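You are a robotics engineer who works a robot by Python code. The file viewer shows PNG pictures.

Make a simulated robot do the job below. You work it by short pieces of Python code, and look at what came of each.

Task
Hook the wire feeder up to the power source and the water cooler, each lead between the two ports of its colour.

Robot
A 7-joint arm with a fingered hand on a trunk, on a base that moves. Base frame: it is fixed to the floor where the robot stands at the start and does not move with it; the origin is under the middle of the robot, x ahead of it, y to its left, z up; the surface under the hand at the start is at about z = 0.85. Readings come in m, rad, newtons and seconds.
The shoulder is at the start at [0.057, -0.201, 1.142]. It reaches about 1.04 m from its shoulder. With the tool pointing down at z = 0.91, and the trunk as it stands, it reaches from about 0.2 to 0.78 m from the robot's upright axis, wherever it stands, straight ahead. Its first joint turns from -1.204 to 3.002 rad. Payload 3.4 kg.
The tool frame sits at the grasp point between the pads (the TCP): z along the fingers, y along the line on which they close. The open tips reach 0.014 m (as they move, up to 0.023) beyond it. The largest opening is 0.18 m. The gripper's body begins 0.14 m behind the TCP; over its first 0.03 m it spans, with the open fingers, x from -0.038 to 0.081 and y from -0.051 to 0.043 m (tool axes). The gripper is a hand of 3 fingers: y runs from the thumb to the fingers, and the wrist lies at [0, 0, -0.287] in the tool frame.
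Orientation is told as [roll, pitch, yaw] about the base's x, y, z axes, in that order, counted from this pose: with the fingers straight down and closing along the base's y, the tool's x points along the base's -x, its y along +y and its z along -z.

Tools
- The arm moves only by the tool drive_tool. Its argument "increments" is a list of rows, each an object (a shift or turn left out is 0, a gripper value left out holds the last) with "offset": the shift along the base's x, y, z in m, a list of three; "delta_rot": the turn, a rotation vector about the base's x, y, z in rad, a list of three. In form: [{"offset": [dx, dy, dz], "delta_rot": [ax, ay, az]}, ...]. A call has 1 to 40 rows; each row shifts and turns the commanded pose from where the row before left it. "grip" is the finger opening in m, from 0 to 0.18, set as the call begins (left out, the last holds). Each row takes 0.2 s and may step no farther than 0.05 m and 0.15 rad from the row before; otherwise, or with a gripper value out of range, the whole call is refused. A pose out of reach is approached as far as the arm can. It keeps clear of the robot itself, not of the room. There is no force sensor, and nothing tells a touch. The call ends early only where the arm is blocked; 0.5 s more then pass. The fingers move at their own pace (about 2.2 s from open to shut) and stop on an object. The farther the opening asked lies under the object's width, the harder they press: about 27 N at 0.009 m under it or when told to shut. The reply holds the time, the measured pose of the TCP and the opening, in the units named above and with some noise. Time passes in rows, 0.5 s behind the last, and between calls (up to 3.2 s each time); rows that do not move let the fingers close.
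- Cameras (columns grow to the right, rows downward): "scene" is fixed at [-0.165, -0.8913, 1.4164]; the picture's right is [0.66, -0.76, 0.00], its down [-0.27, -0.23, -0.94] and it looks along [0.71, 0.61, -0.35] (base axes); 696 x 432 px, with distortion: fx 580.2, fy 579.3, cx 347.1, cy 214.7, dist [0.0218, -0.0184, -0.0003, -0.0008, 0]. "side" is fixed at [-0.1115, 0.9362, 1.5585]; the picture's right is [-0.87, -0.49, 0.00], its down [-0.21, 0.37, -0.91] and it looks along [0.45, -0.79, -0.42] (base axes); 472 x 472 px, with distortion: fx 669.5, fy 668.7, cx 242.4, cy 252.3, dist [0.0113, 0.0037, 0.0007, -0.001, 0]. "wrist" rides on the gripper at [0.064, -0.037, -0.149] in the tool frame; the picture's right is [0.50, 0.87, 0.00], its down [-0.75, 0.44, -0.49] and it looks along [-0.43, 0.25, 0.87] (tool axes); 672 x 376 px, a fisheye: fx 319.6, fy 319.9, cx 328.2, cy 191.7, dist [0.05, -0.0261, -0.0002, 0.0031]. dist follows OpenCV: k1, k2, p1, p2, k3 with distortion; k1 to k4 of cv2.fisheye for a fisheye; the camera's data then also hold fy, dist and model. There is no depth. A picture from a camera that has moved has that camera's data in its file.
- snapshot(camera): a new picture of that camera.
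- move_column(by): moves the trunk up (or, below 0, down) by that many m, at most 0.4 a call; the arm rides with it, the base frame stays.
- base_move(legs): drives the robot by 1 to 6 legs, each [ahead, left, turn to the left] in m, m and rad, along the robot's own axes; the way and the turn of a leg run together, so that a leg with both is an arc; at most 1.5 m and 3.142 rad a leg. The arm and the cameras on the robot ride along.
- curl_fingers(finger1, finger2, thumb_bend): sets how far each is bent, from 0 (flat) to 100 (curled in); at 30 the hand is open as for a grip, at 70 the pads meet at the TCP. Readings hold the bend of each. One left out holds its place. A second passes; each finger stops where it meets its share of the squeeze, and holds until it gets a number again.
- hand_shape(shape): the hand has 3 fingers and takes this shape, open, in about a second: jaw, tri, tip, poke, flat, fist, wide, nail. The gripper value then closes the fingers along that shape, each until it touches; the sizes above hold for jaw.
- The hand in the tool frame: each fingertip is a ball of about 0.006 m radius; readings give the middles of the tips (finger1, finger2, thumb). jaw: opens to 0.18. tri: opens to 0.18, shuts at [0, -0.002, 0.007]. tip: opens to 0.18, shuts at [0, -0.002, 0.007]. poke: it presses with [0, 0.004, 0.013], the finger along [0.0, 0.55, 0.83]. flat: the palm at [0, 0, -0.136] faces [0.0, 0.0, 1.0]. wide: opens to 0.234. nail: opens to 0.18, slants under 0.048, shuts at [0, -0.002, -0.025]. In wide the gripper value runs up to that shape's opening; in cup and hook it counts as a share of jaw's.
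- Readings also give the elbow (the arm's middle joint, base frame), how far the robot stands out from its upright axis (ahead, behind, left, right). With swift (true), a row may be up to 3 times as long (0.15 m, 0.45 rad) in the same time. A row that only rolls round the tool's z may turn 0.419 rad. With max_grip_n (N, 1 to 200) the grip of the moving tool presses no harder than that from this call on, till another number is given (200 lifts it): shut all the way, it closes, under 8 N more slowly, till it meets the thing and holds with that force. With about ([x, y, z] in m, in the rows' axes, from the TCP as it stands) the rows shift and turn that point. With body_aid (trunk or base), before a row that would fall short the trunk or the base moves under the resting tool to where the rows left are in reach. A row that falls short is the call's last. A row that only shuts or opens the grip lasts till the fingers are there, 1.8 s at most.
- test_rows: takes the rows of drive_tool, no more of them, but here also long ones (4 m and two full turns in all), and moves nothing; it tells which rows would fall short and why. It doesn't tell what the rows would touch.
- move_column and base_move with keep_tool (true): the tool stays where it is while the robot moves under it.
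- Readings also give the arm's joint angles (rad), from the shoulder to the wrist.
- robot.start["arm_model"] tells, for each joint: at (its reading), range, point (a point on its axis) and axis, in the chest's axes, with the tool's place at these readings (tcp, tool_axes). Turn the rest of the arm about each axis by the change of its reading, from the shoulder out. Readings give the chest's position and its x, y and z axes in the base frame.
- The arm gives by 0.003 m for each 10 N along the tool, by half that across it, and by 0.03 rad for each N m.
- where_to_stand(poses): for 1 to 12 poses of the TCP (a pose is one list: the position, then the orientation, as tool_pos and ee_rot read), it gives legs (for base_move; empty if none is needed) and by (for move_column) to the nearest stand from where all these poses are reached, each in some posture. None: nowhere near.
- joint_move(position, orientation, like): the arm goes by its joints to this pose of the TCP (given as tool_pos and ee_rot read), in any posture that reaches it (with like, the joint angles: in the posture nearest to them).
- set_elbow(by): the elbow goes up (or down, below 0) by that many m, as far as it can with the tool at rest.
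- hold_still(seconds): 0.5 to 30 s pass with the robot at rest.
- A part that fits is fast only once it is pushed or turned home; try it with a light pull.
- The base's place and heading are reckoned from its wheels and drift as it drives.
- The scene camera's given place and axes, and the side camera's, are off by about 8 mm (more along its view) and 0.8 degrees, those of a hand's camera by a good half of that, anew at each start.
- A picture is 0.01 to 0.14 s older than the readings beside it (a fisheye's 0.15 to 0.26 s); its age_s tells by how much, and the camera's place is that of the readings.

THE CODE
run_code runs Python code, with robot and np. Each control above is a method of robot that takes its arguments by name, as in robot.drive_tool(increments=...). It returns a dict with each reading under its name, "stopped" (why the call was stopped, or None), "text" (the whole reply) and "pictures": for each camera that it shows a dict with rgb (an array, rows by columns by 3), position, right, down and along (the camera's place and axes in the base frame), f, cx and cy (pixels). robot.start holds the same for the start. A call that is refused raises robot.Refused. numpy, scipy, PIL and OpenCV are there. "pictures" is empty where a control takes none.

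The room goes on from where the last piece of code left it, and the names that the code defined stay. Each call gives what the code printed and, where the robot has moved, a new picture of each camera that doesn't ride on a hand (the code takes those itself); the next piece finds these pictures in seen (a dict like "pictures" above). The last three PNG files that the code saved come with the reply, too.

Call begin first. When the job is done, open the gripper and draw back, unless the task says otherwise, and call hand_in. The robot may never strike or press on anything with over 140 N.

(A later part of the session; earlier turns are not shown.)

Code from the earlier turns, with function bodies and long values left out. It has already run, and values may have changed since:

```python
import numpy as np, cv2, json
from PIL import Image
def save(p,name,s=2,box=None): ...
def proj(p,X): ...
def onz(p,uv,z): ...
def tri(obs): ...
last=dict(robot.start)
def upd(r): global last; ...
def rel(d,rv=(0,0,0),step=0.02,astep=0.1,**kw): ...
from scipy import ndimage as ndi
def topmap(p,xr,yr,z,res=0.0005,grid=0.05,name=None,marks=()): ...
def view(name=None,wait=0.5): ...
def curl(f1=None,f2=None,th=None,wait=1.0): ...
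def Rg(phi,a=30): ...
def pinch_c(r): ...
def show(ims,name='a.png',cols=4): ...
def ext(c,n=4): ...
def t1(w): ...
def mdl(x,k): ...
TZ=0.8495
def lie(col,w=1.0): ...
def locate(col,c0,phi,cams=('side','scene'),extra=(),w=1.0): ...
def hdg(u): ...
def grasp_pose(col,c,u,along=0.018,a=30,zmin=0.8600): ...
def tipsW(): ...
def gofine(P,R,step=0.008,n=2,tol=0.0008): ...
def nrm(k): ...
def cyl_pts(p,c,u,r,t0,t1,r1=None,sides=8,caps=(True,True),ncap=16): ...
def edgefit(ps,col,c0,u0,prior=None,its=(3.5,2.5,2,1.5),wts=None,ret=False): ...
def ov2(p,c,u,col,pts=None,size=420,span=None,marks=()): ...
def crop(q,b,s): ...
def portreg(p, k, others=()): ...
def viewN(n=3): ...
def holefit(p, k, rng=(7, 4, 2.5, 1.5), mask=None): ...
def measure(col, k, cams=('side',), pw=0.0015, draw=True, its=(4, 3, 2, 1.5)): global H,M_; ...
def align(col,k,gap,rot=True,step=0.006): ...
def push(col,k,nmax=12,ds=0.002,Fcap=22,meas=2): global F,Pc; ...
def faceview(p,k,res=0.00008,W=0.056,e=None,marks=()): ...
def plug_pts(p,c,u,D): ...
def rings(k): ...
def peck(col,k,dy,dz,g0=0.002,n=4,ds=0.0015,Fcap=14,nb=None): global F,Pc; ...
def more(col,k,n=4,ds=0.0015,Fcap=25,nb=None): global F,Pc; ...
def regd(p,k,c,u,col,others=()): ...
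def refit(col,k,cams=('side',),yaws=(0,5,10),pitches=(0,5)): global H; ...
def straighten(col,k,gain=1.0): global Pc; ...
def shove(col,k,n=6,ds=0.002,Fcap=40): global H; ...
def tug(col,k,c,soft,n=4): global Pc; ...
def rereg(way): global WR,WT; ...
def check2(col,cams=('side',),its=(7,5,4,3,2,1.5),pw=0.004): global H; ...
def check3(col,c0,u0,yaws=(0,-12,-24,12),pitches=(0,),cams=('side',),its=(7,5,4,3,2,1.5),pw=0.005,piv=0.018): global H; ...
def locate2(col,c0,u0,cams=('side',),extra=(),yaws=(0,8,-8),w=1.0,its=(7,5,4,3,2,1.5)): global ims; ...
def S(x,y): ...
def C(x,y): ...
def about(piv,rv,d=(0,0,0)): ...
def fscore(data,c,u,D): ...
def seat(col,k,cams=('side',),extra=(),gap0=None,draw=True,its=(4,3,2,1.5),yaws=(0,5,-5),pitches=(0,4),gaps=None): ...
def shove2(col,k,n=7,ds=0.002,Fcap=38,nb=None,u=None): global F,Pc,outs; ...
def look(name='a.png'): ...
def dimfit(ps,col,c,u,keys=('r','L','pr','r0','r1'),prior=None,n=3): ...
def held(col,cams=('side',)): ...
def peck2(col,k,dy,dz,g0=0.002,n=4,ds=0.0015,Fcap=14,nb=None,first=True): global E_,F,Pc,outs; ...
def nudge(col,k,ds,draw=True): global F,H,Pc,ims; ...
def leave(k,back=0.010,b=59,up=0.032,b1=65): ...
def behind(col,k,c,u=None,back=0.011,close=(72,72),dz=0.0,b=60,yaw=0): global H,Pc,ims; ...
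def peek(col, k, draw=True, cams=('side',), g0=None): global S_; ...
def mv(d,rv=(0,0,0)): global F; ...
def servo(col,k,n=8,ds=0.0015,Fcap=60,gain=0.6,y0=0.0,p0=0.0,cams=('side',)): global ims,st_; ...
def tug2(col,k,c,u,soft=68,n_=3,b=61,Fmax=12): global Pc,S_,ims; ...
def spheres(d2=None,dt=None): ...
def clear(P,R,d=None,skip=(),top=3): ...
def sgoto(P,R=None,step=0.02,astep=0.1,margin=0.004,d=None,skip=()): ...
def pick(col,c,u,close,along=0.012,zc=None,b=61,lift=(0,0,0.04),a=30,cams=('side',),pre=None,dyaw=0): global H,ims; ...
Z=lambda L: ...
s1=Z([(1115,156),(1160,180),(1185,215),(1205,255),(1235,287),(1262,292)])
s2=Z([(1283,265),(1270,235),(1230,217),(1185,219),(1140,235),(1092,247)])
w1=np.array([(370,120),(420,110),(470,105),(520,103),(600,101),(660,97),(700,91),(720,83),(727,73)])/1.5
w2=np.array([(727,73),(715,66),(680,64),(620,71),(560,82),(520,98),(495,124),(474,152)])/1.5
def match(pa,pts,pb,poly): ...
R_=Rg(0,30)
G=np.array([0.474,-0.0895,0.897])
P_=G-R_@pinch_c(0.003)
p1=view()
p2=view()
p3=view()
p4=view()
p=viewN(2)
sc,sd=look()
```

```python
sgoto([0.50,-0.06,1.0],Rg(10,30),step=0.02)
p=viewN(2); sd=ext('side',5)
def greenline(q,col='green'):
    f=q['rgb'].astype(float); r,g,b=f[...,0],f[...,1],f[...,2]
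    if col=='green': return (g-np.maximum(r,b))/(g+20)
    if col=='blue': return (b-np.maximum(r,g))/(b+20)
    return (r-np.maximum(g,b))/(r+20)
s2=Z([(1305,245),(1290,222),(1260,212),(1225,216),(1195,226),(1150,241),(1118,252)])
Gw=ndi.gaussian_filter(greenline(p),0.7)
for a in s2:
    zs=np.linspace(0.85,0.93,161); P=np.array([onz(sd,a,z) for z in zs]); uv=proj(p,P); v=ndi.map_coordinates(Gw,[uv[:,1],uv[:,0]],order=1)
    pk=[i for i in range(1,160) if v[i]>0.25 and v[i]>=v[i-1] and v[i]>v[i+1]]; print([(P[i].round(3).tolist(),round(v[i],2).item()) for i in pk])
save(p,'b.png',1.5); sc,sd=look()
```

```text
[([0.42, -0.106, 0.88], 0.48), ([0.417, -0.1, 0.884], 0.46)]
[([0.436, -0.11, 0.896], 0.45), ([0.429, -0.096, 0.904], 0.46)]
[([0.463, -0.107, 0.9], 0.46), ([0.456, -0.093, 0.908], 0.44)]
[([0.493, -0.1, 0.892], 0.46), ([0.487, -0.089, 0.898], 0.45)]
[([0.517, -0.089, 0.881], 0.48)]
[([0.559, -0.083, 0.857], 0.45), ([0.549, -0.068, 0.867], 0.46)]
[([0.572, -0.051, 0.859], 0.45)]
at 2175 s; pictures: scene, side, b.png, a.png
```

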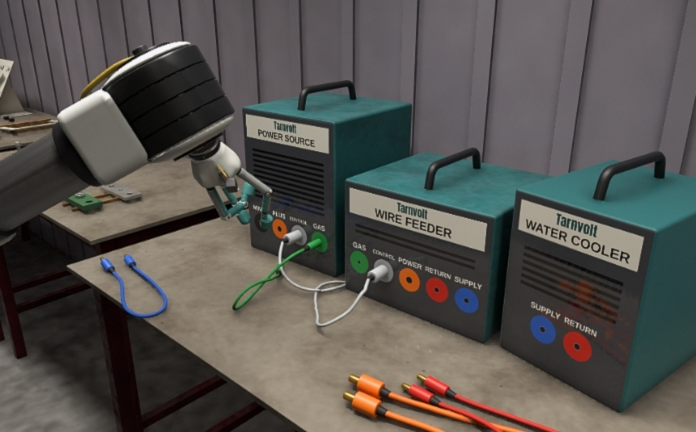

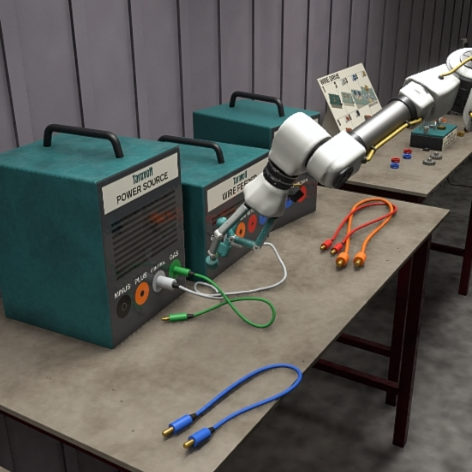

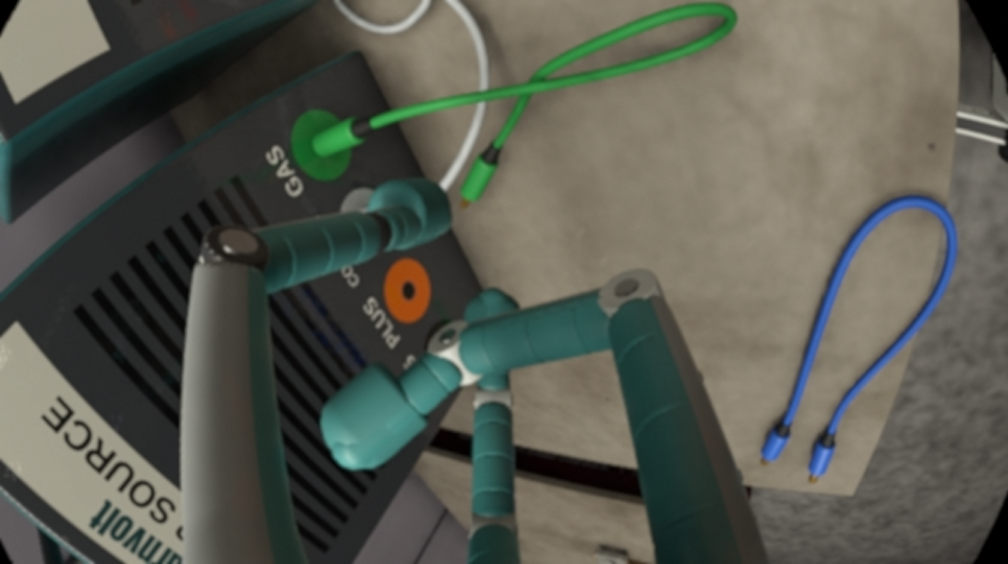

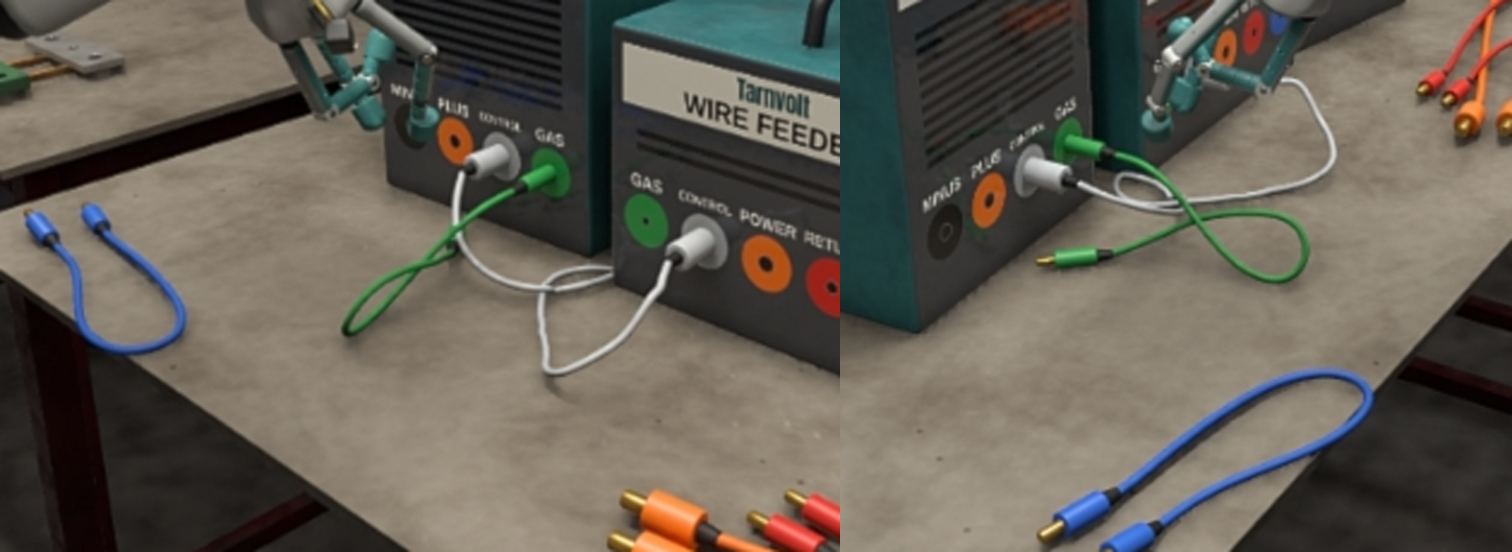

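```python
R_=Rg(0,30); G=np.array([0.472,-0.105,0.897]); P_=G-R_@pinch_c(0.003)
W=[([0.42,-0.14,0.89],Rg(0,30)),([0.385,-0.165,0.895],Rg(-20,25)),([0.365,-0.17,0.95],Rg(-55,20)),([0.338,-0.16,0.96],Rg(-100,15)),([0.32,-0.135,0.95],Rg(-135,10))]
print(t1([(P_,R_)]+W))
sgoto(P_+[0,0,0.04],R_); curl(None,63,63,wait=0.5); sgoto(P_+[0,0,0.01],R_,step=0.008); gofine(P_,R_,step=0.005,n=1)
p1=view(); curl(None,73,73); p2=view(); print(last['fingertips'],last['bend'])
sgoto(*W[0],step=0.008,astep=0.06); p3=view()
sgoto(*W[1],step=0.008,astep=0.06); p4=view()
show([crop(q,(160,20,560,300),1.5) for q in (p1,p2,p3,p4)],'b.png',2); sc,sd=look()
```

```text
every row is in reach
[[-0.0386, -0.0221, -0.0703], [-0.0055, 0.0062, 0.0059], [0.0001, -0.0059, 0.0065]] [100.0, 70.0, 70.0]
at 2188 s; pictures: scene, side, b.png, a.png
```

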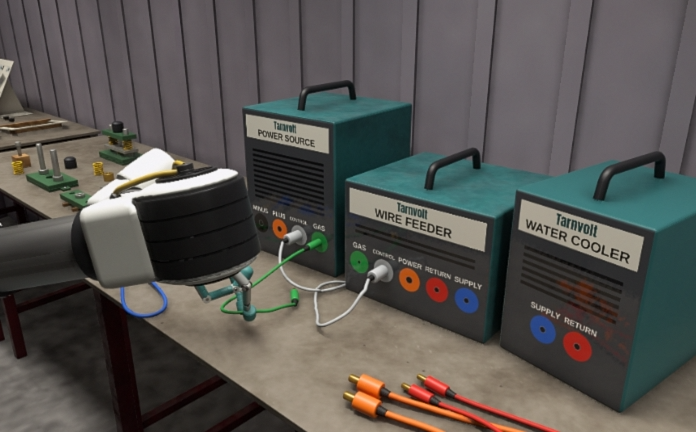

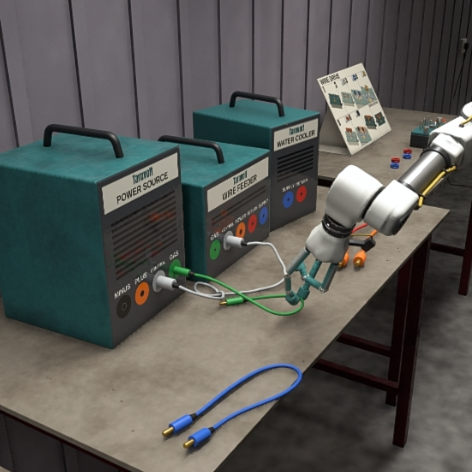

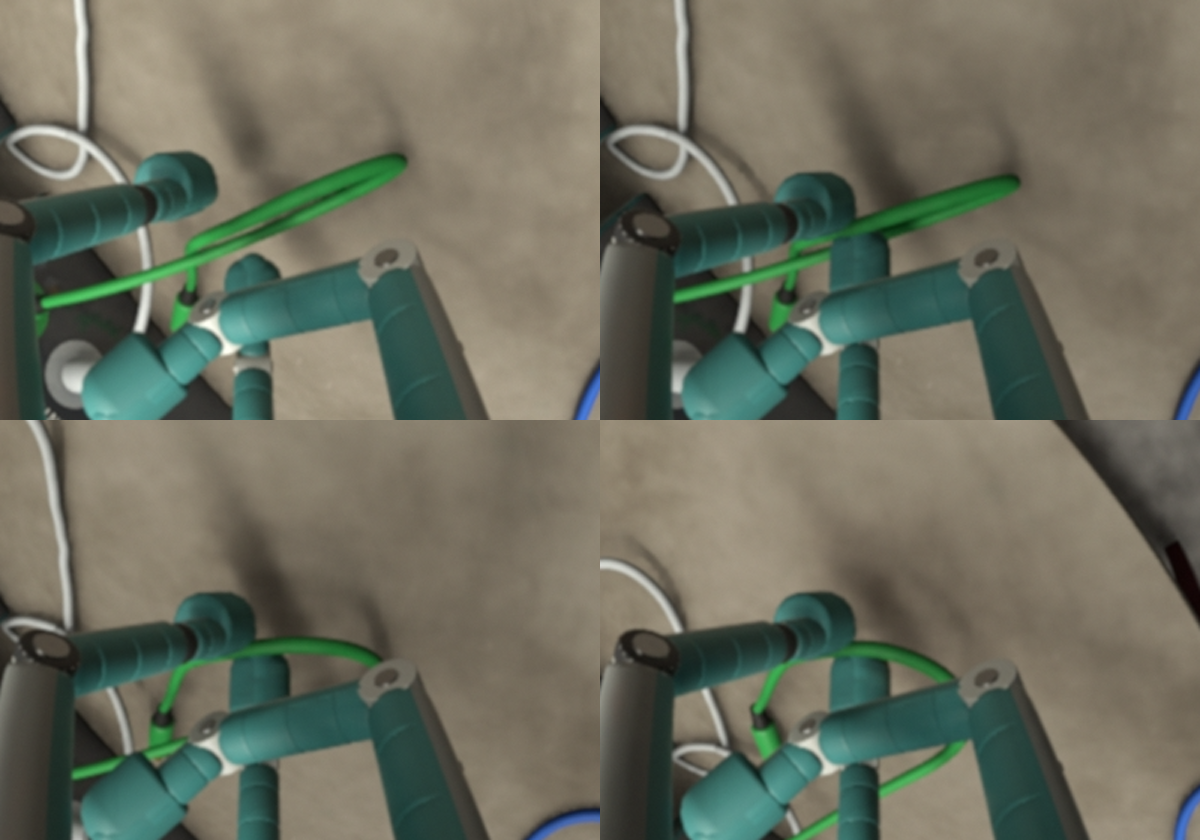

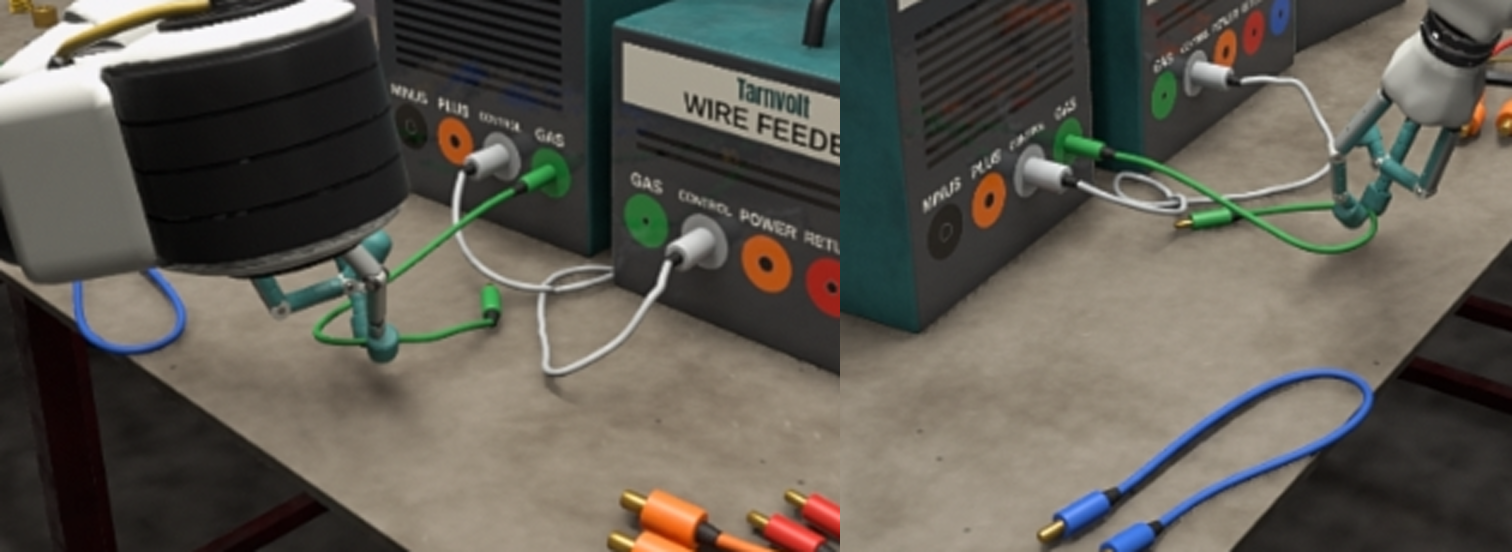

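```python
sgoto(*W[2],step=0.008,astep=0.06); sc,sd=look('c.png')
sgoto(*W[3],step=0.008,astep=0.06); p=view(); save(p,'b.png',1.5); sc,sd=look(); print(last['fingertips'],last['elbow'])
```

```text
[[-0.0386, -0.0221, -0.0703], [-0.005, 0.0057, 0.0061], [0.0001, -0.0059, 0.0065]] [0.1548, -0.3947, 1.287]
at 2195 s; pictures: scene, side, c.png, b.png, a.png
```

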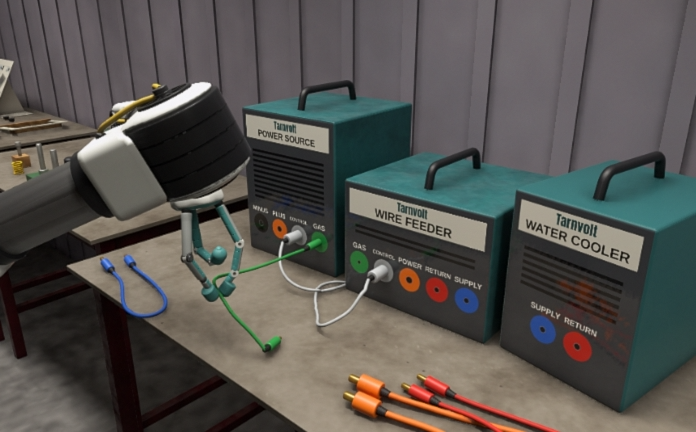

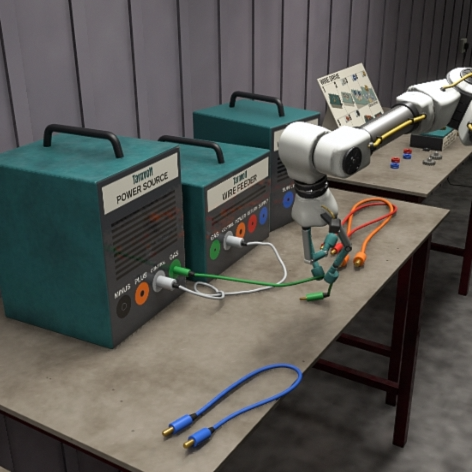

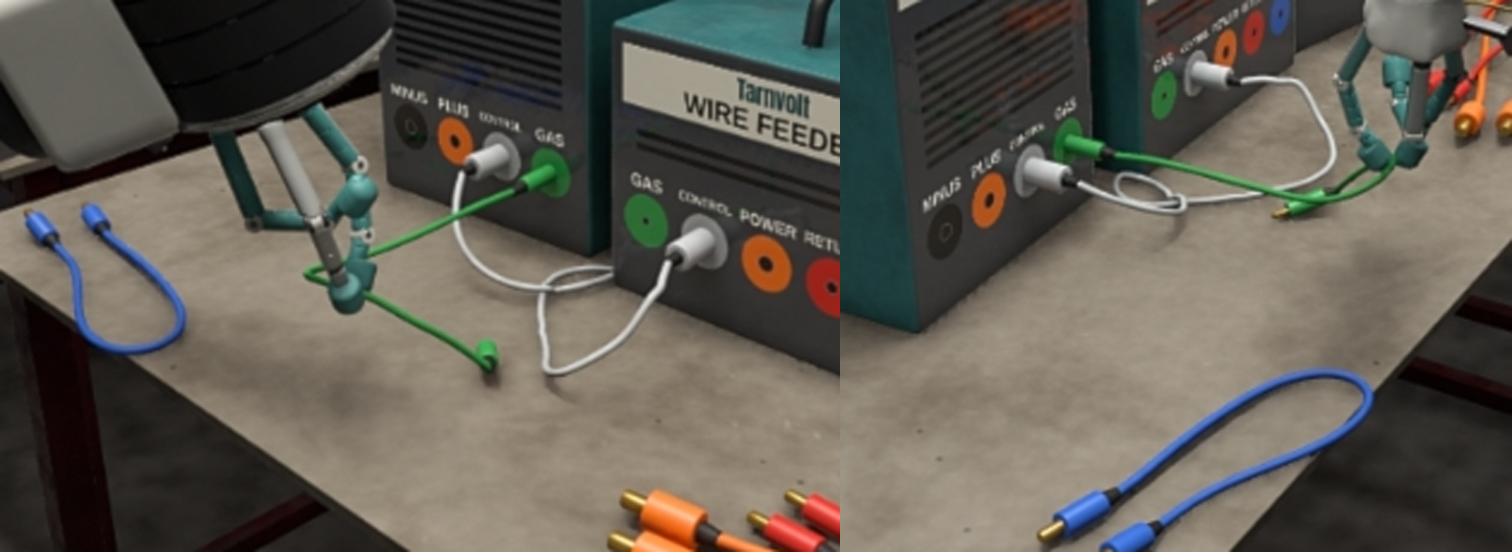

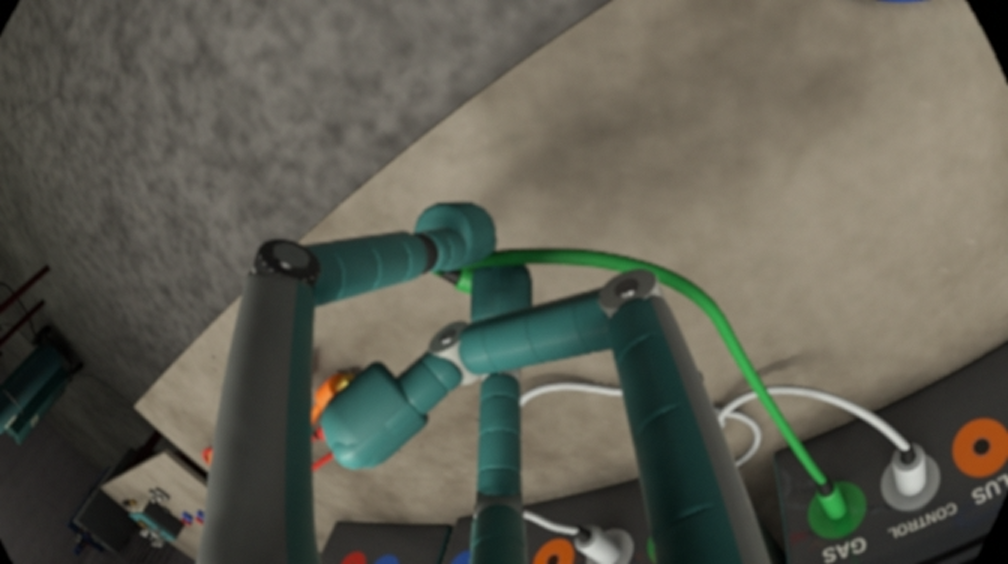

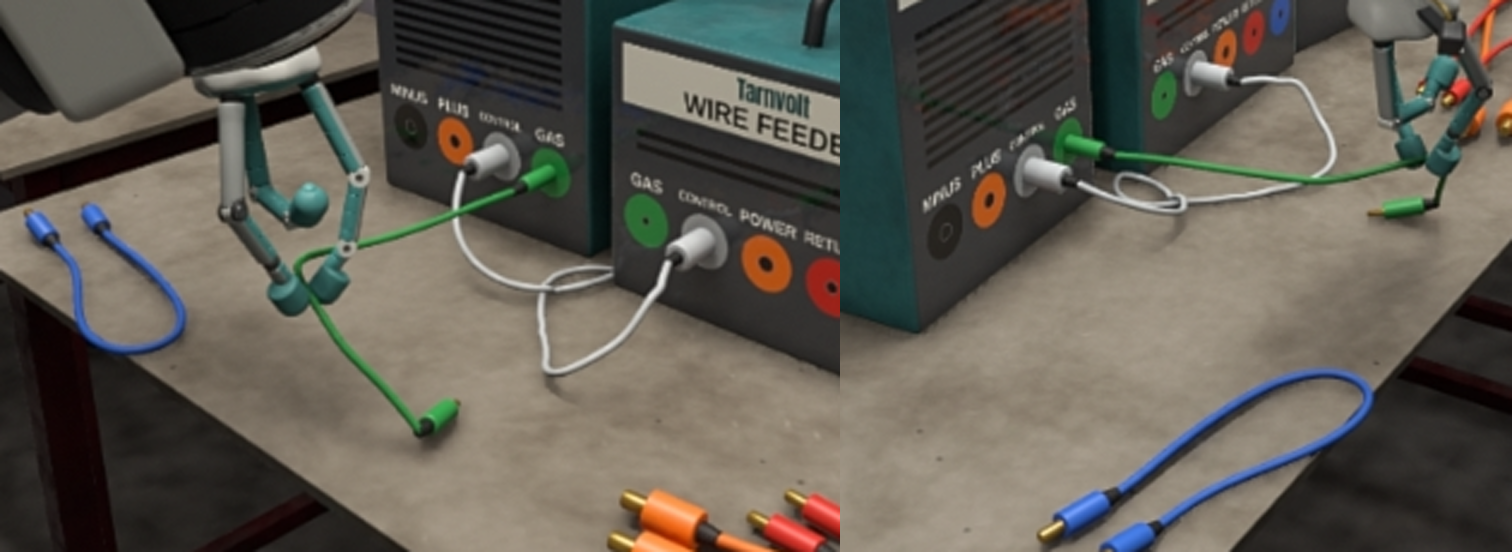

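```python
W5=([0.308,-0.115,0.955],Rg(-165,10)); print(t1([W[4],W5]))
sgoto(*W[4],step=0.008,astep=0.06); sc,sd=look('c.png'); print(last['fingertips'])
sgoto(*W5,step=0.006,astep=0.06); robot.hold_still(seconds=2.0); p=view(); save(p,'b.png',1.5); sc,sd=look(); print(last['fingertips'],last['elbow'])
```

```text
every row is in reach
[[-0.0386, -0.0221, -0.0703], [-0.005, 0.0061, 0.0055], [0.0001, -0.0059, 0.0065]]
goto err [ 0.0035 -0.0015 -0.0014] 0.003 None
[[-0.0386, -0.0221, -0.0703], [-0.004, 0.0092, 0.0041], [0.0, -0.0029, 0.0054]] [0.14, -0.4, 1.3017]
at 2203 s; pictures: scene, side, c.png, b.png, a.png
```

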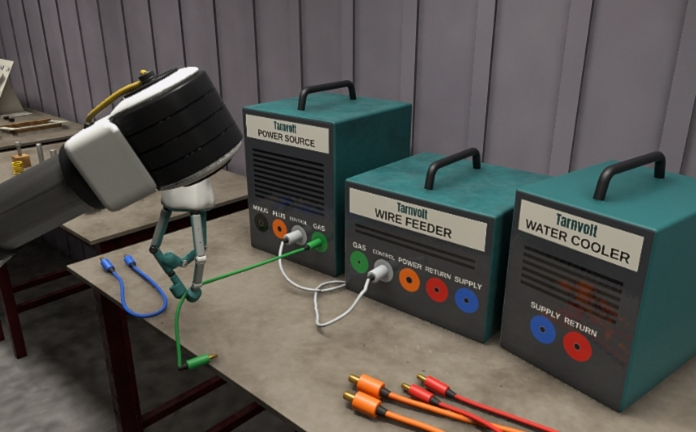

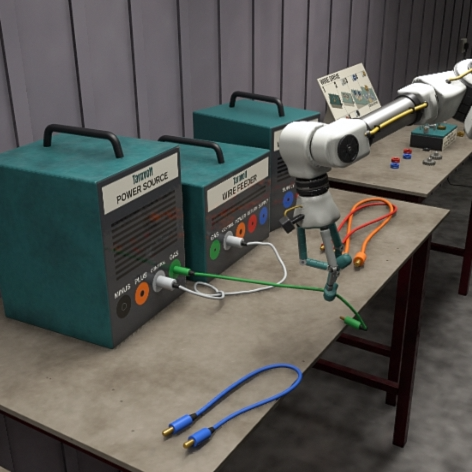

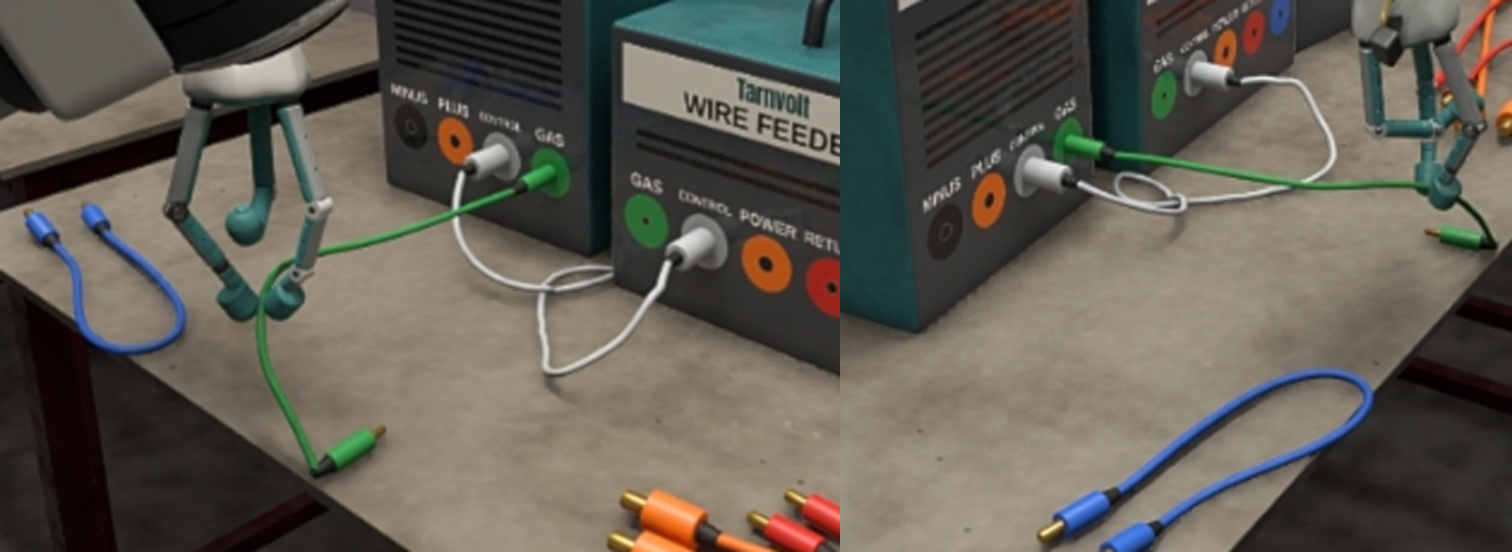

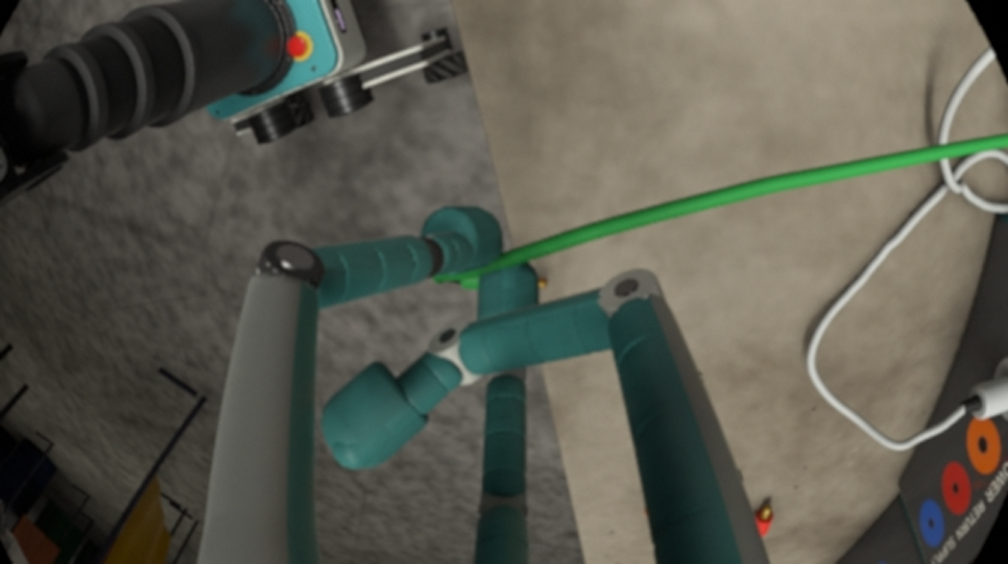

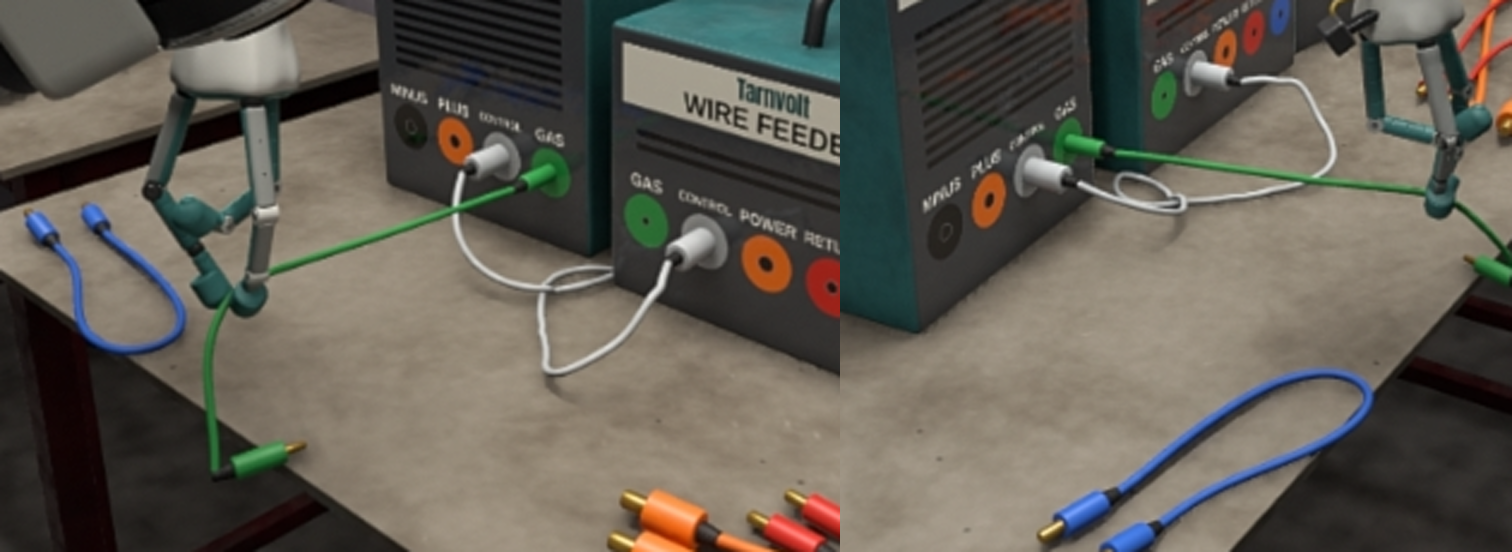

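```python
sgoto([0.325,-0.125,0.975],Rg(-150,10),step=0.006,astep=0.06)
sgoto([0.345,-0.15,0.97],Rg(-110,15),step=0.006,astep=0.06); sc,sd=look('c.png')
sgoto([0.36,-0.16,0.91],Rg(-100,20),step=0.008,astep=0.06)
sgoto([0.365,-0.16,0.868],Rg(-100,25),step=0.008,astep=0.06); sc,sd=look('b.png')
curl(None,66,66,wait=0.5); curl(None,61,61,wait=0.5); rel([0,0,0.07],step=0.008); sc,sd=look()
```

```text
goto err [-0.0051  0.0004  0.0003] 0.008 None
at 2217 s; pictures: scene, side, c.png, b.png, a.png
```

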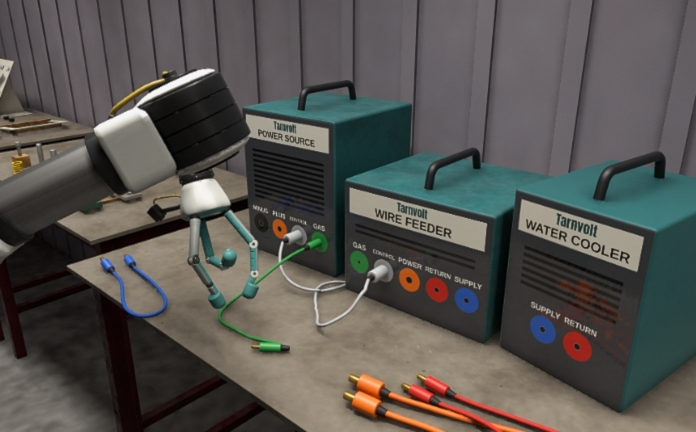

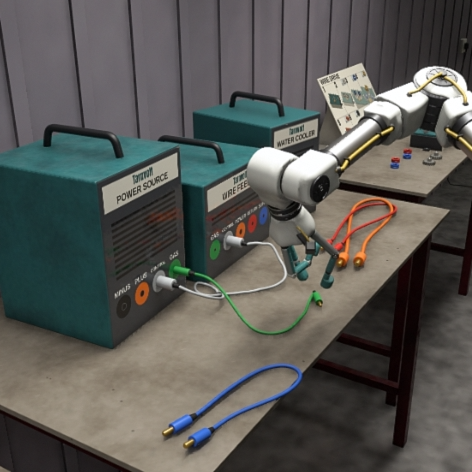

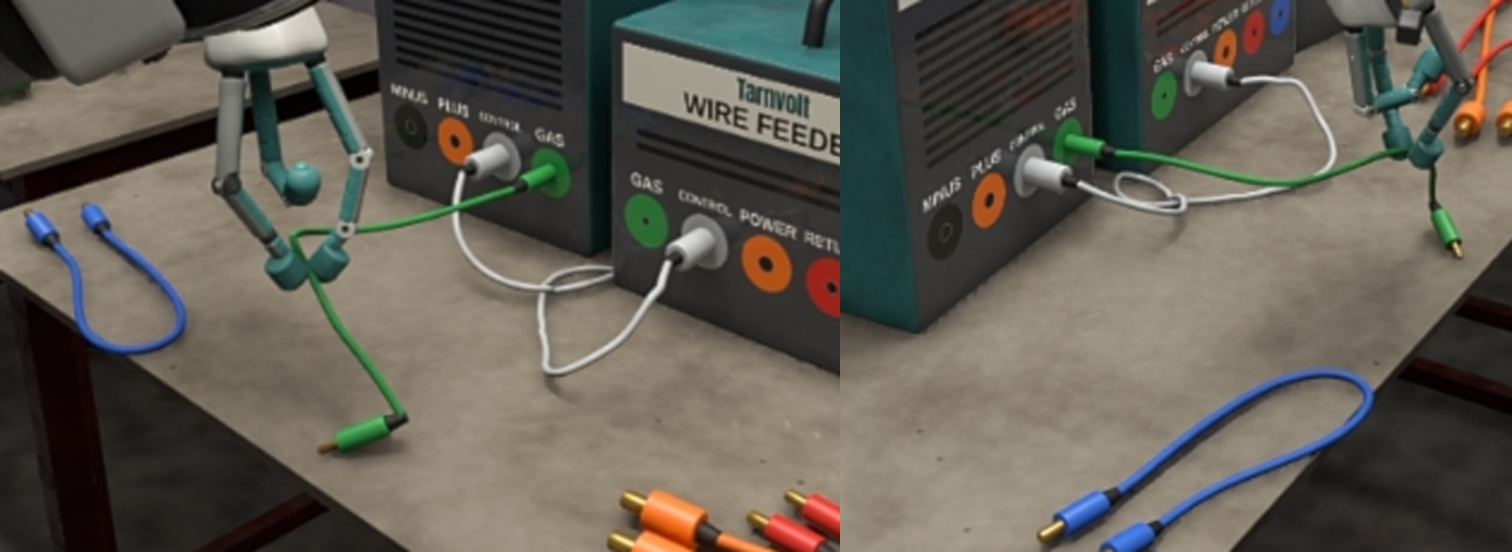

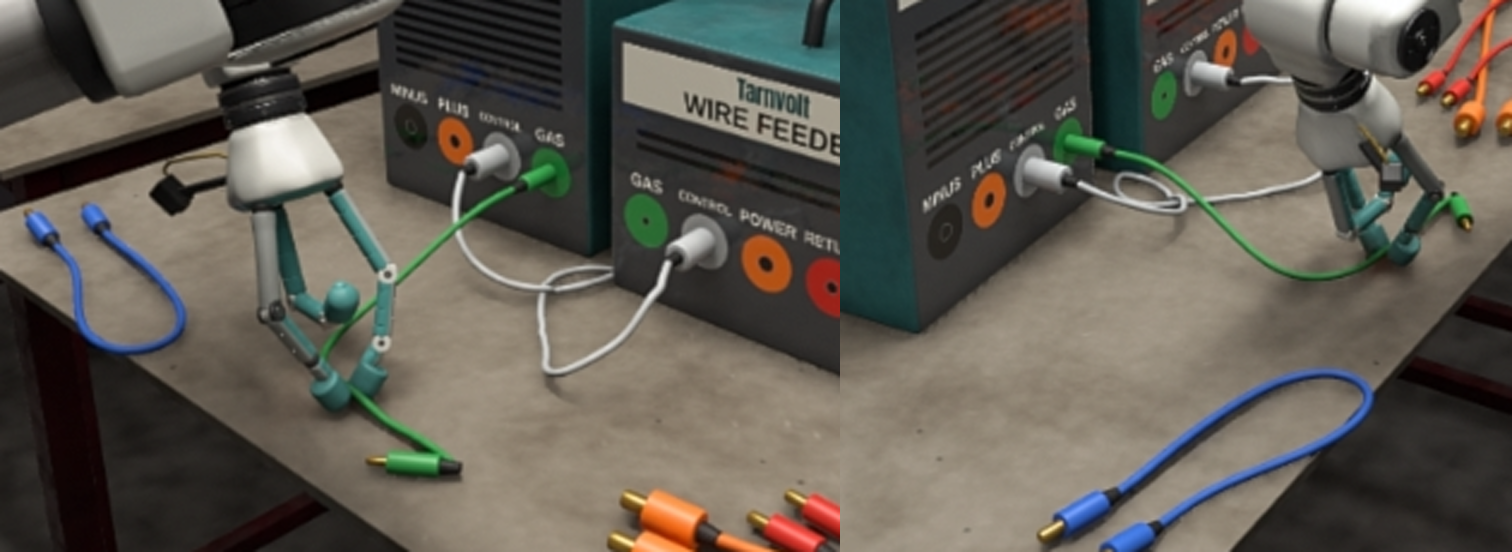

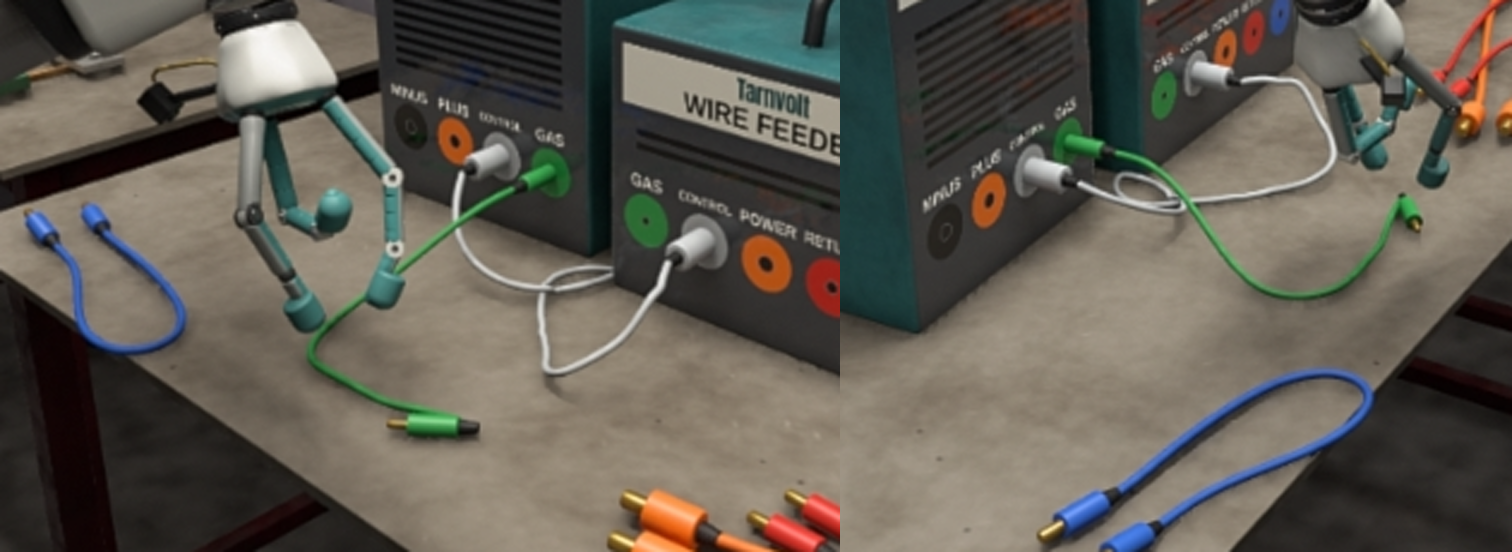

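```python
W=[([0.38,-0.2,0.97],Rg(-30,20)),([0.38,-0.25,0.96],Rg(50,25)),([0.385,-0.27,0.93],Rg(110,30))]; print(t1(W))
for w in W: sgoto(*w,step=0.02,astep=0.12)
p=viewN(2); save(p,'b.png',1.5); Image.fromarray(topmap(p,(0.30,0.52),(-0.36,-0.12),TZ+0.006,res=0.0003)).save('a.png'); print(last['elbow'],last['joint angles'])
```

```text
would fall short: row 3 (row 3: joint 6, 7 at its end (1 is at the shoulder); short by 0.01 m and 0.262 rad; another posture of the arm reaches the last pose; with body_aid the robot looks for a place from which the rows are in reach)
Traceback (most recent call last):
  File "code259", line 2, in <module>
    for w in W: sgoto(*w,step=0.02,astep=0.12)
                ~~~~~^^^^^^^^^^^^^^^^^^^^^^^^^
  File "code245", line 25, in sgoto
    return goto(P,R,step=step,astep=astep)
  File "code18", line 13, in goto
    if not t.startswith('every'): raise Short(t)
                                  ^^^^^^^^^^^^^^
Short: would fall short: row 1 (row 1: joint 6, 7 at its end (1 is at the shoulder); short by 0.009 m and 0.279 rad; another posture of the arm reaches the last pose; with body_aid the robot looks for a place from which the rows are in reach)
fingertips at the last pose, as now bent (base frame): [[0.384, -0.267, 1.013], [0.358, -0.263, 0.93], [0.402, -0.247, 0.931]]
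at 2223 s; pictures: scene, side
```

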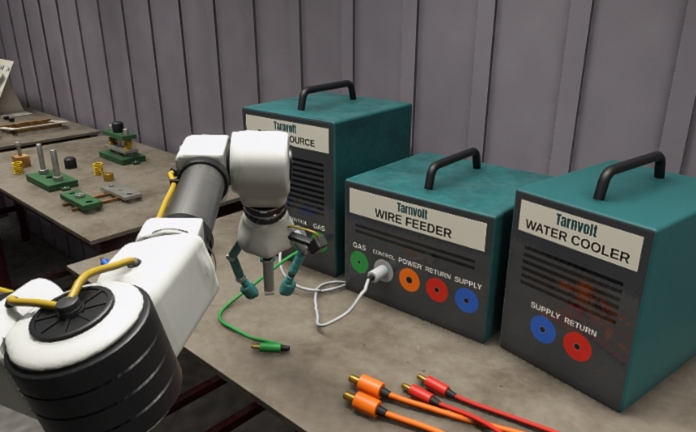

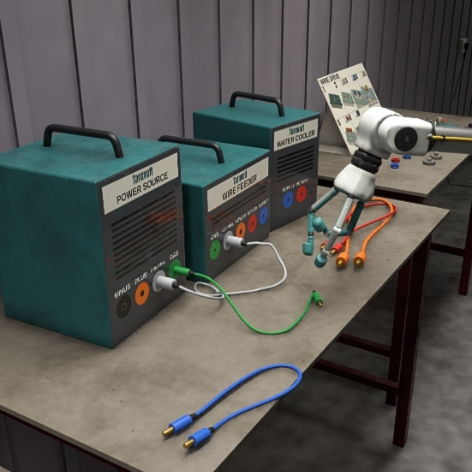

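```python
p=viewN(2); save(p,'b.png',1.5); Image.fromarray(topmap(p,(0.30,0.52),(-0.36,-0.12),TZ+0.006,res=0.0003)).save('a.png'); print(last['elbow'],last['joint angles'])
sgoto([0.45,-0.25,1.0],Rg(0,35),step=0.02)
upd(robot.base_move(legs=[[-0.11,-0.12,0]],keep_tool=True)); print(last['robot x, y, heading'],last['elbow'],last['joint angles'])
print(t1([([0.38,-0.25,0.96],Rg(50,25)),([0.385,-0.27,0.93],Rg(110,30)),([0.385,-0.27,0.865],Rg(116,30)),([0.4,-0.25,0.95],Rg(60,30)),([0.61,-0.23,0.93],Rg(-12,30))]))
```

```text
[-0.0204, -0.5159, 1.1687] [2.246, 1.459, -1.89, 2.227, 1.794, -1.279, -2.185]
[-0.2574, -0.0523, 0.006] [0.0542, -0.5352, 1.2341] [2.058, 0.887, -1.866, 2.061, 1.185, -1.236, -0.82]
would fall short: row 2, 3, 4 (row 2: joint 7 at its end (1 is at the shoulder); short by 0.008 m and 0.244 rad; another posture of the arm reaches the last pose; with body_aid the robot looks for a place from which the rows are in reach)
at 2230 s; pictures: scene, side, b.png, a.png
```

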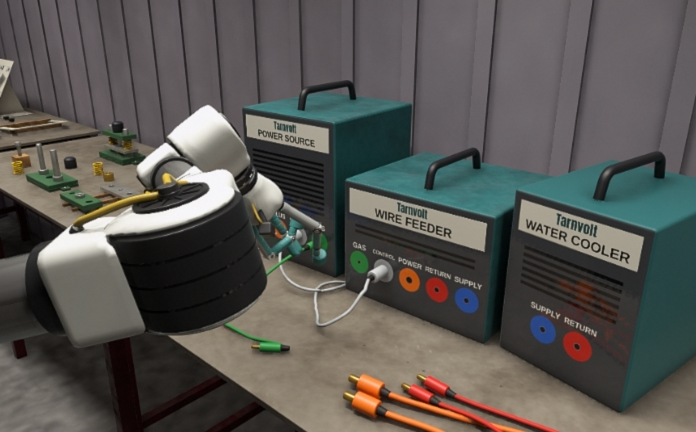

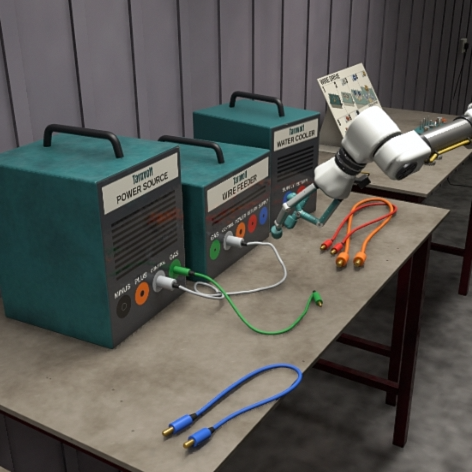

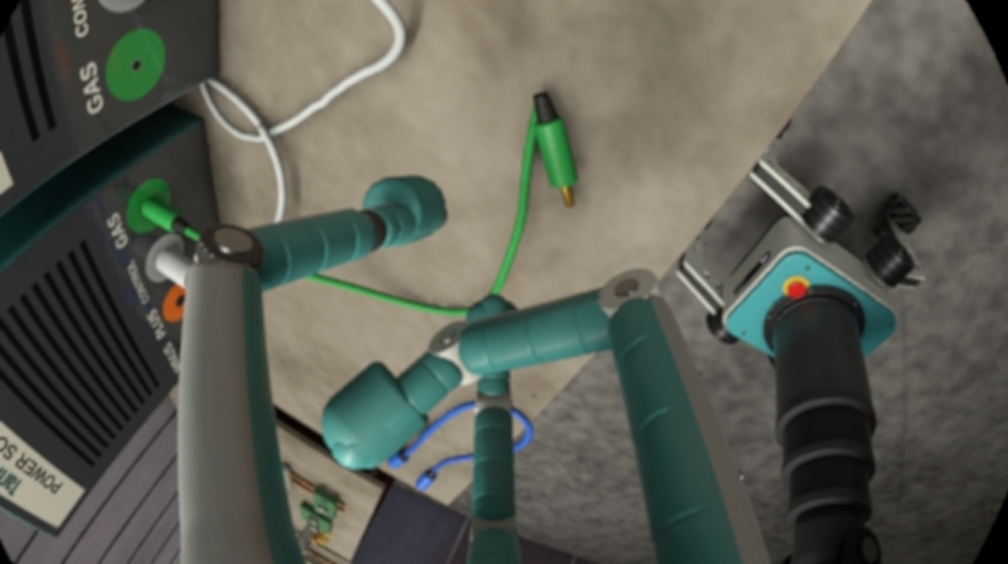

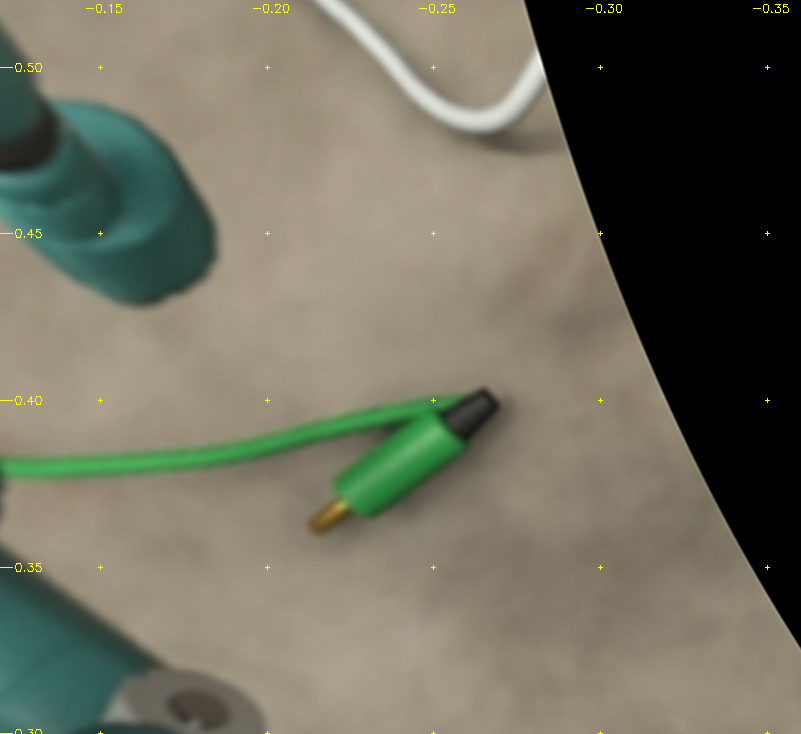

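```python
rereg([([0.52,-0.42,1.0],Rg(0,40)),([0.52,-0.3,1.0],Rg(0,40)),([0.52,-0.12,1.0],Rg(0,40))])
R_=Rg(-100,12); G=np.array([0.382,-0.18,0.857]); P_=G-R_@pinch_c(0.003)
sgoto([0.42,-0.16,0.97],Rg(-50,20)); sgoto(P_+[0,0,0.04],R_); curl(None,63,63,wait=0.5)
p=viewN(2); save(p,'b.png',1.5); Image.fromarray(topmap(p,(0.32,0.46),(-0.29,-0.09),TZ+0.003,res=0.0003,marks=[G,*(tipsW()[1:])])).save('a.png'); print(tipsW())
```

```text
goto err [ 0.0009  0.0019 -0.0033] 0.007 None
goto err [-0.0031 -0.001   0.0023] 0.005 None
rereg 6 ['wf_gas', 'wf_pow', 'wf_ret', 'wf_sup'] [-0.1 -1.6  0.   5.2] rms 0.49
[[ 0.3804 -0.2027  0.9821]
 [ 0.4022 -0.1911  0.8993]
 [ 0.3646 -0.1839  0.8997]]
at 2244 s; pictures: scene, side, b.png, a.png
```

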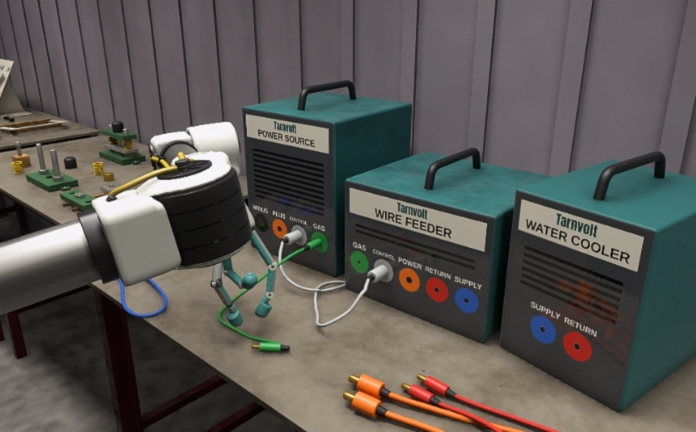

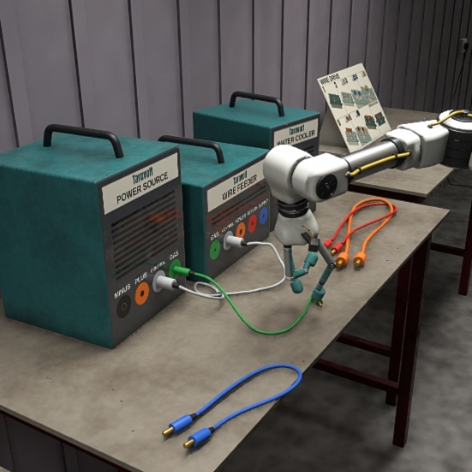

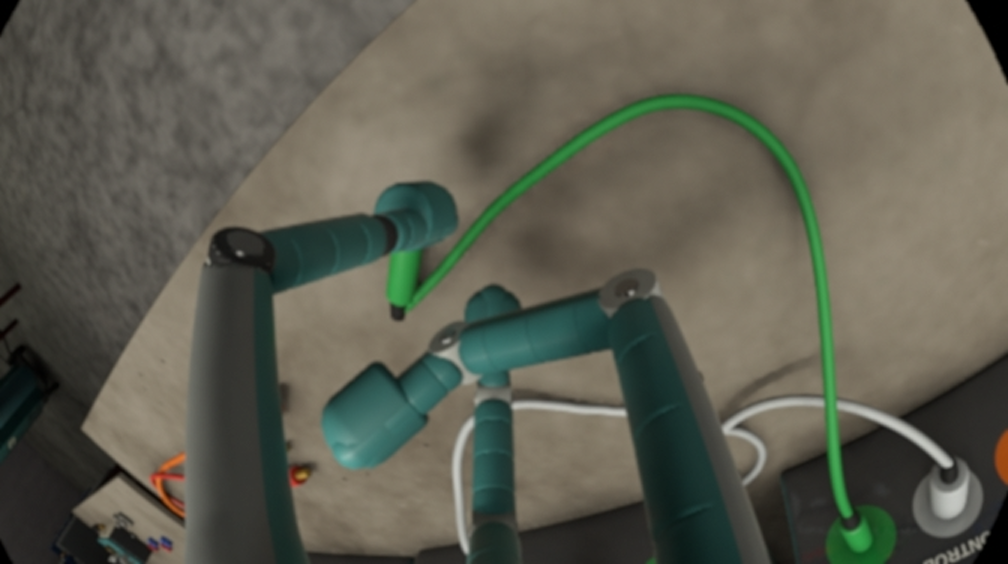

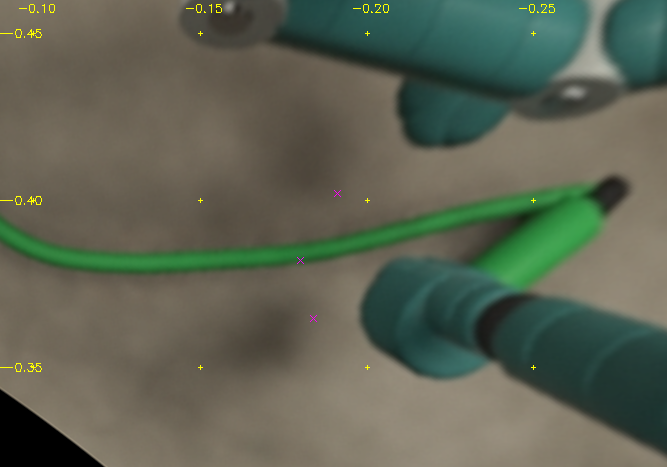

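```python
G=np.array([0.3835,-0.177,0.8585]); P_=G-R_@pinch_c(0.003)
sgoto(P_+[0,0,0.01],R_,step=0.008); gofine(P_,R_,step=0.004,n=1); print(tipsW()[1:])
curl(None,73,73); p1=view(); print(last['fingertips'],last['bend'])
rel([0,0,0.03],step=0.006); p2=view(); print(last['fingertips'],last['bend'])
show([crop(q,(160,60,560,300),1.5) for q in (p1,p2)],'b.png',2); sc,sd=look()
```

```text
[[ 0.4009 -0.1854  0.858 ]
 [ 0.3632 -0.1782  0.8583]]
[[-0.0386, -0.0221, -0.0703], [-0.0049, 0.0067, 0.0044], [-0.0014, -0.0027, 0.0057]] [100.0, 70.0, 71.0]
[[-0.0386, -0.0221, -0.0703], [-0.0036, 0.0052, 0.0048], [-0.0014, -0.0027, 0.0057]] [100.0, 71.0, 71.0]
at 2252 s; pictures: scene, side, b.png, a.png
```

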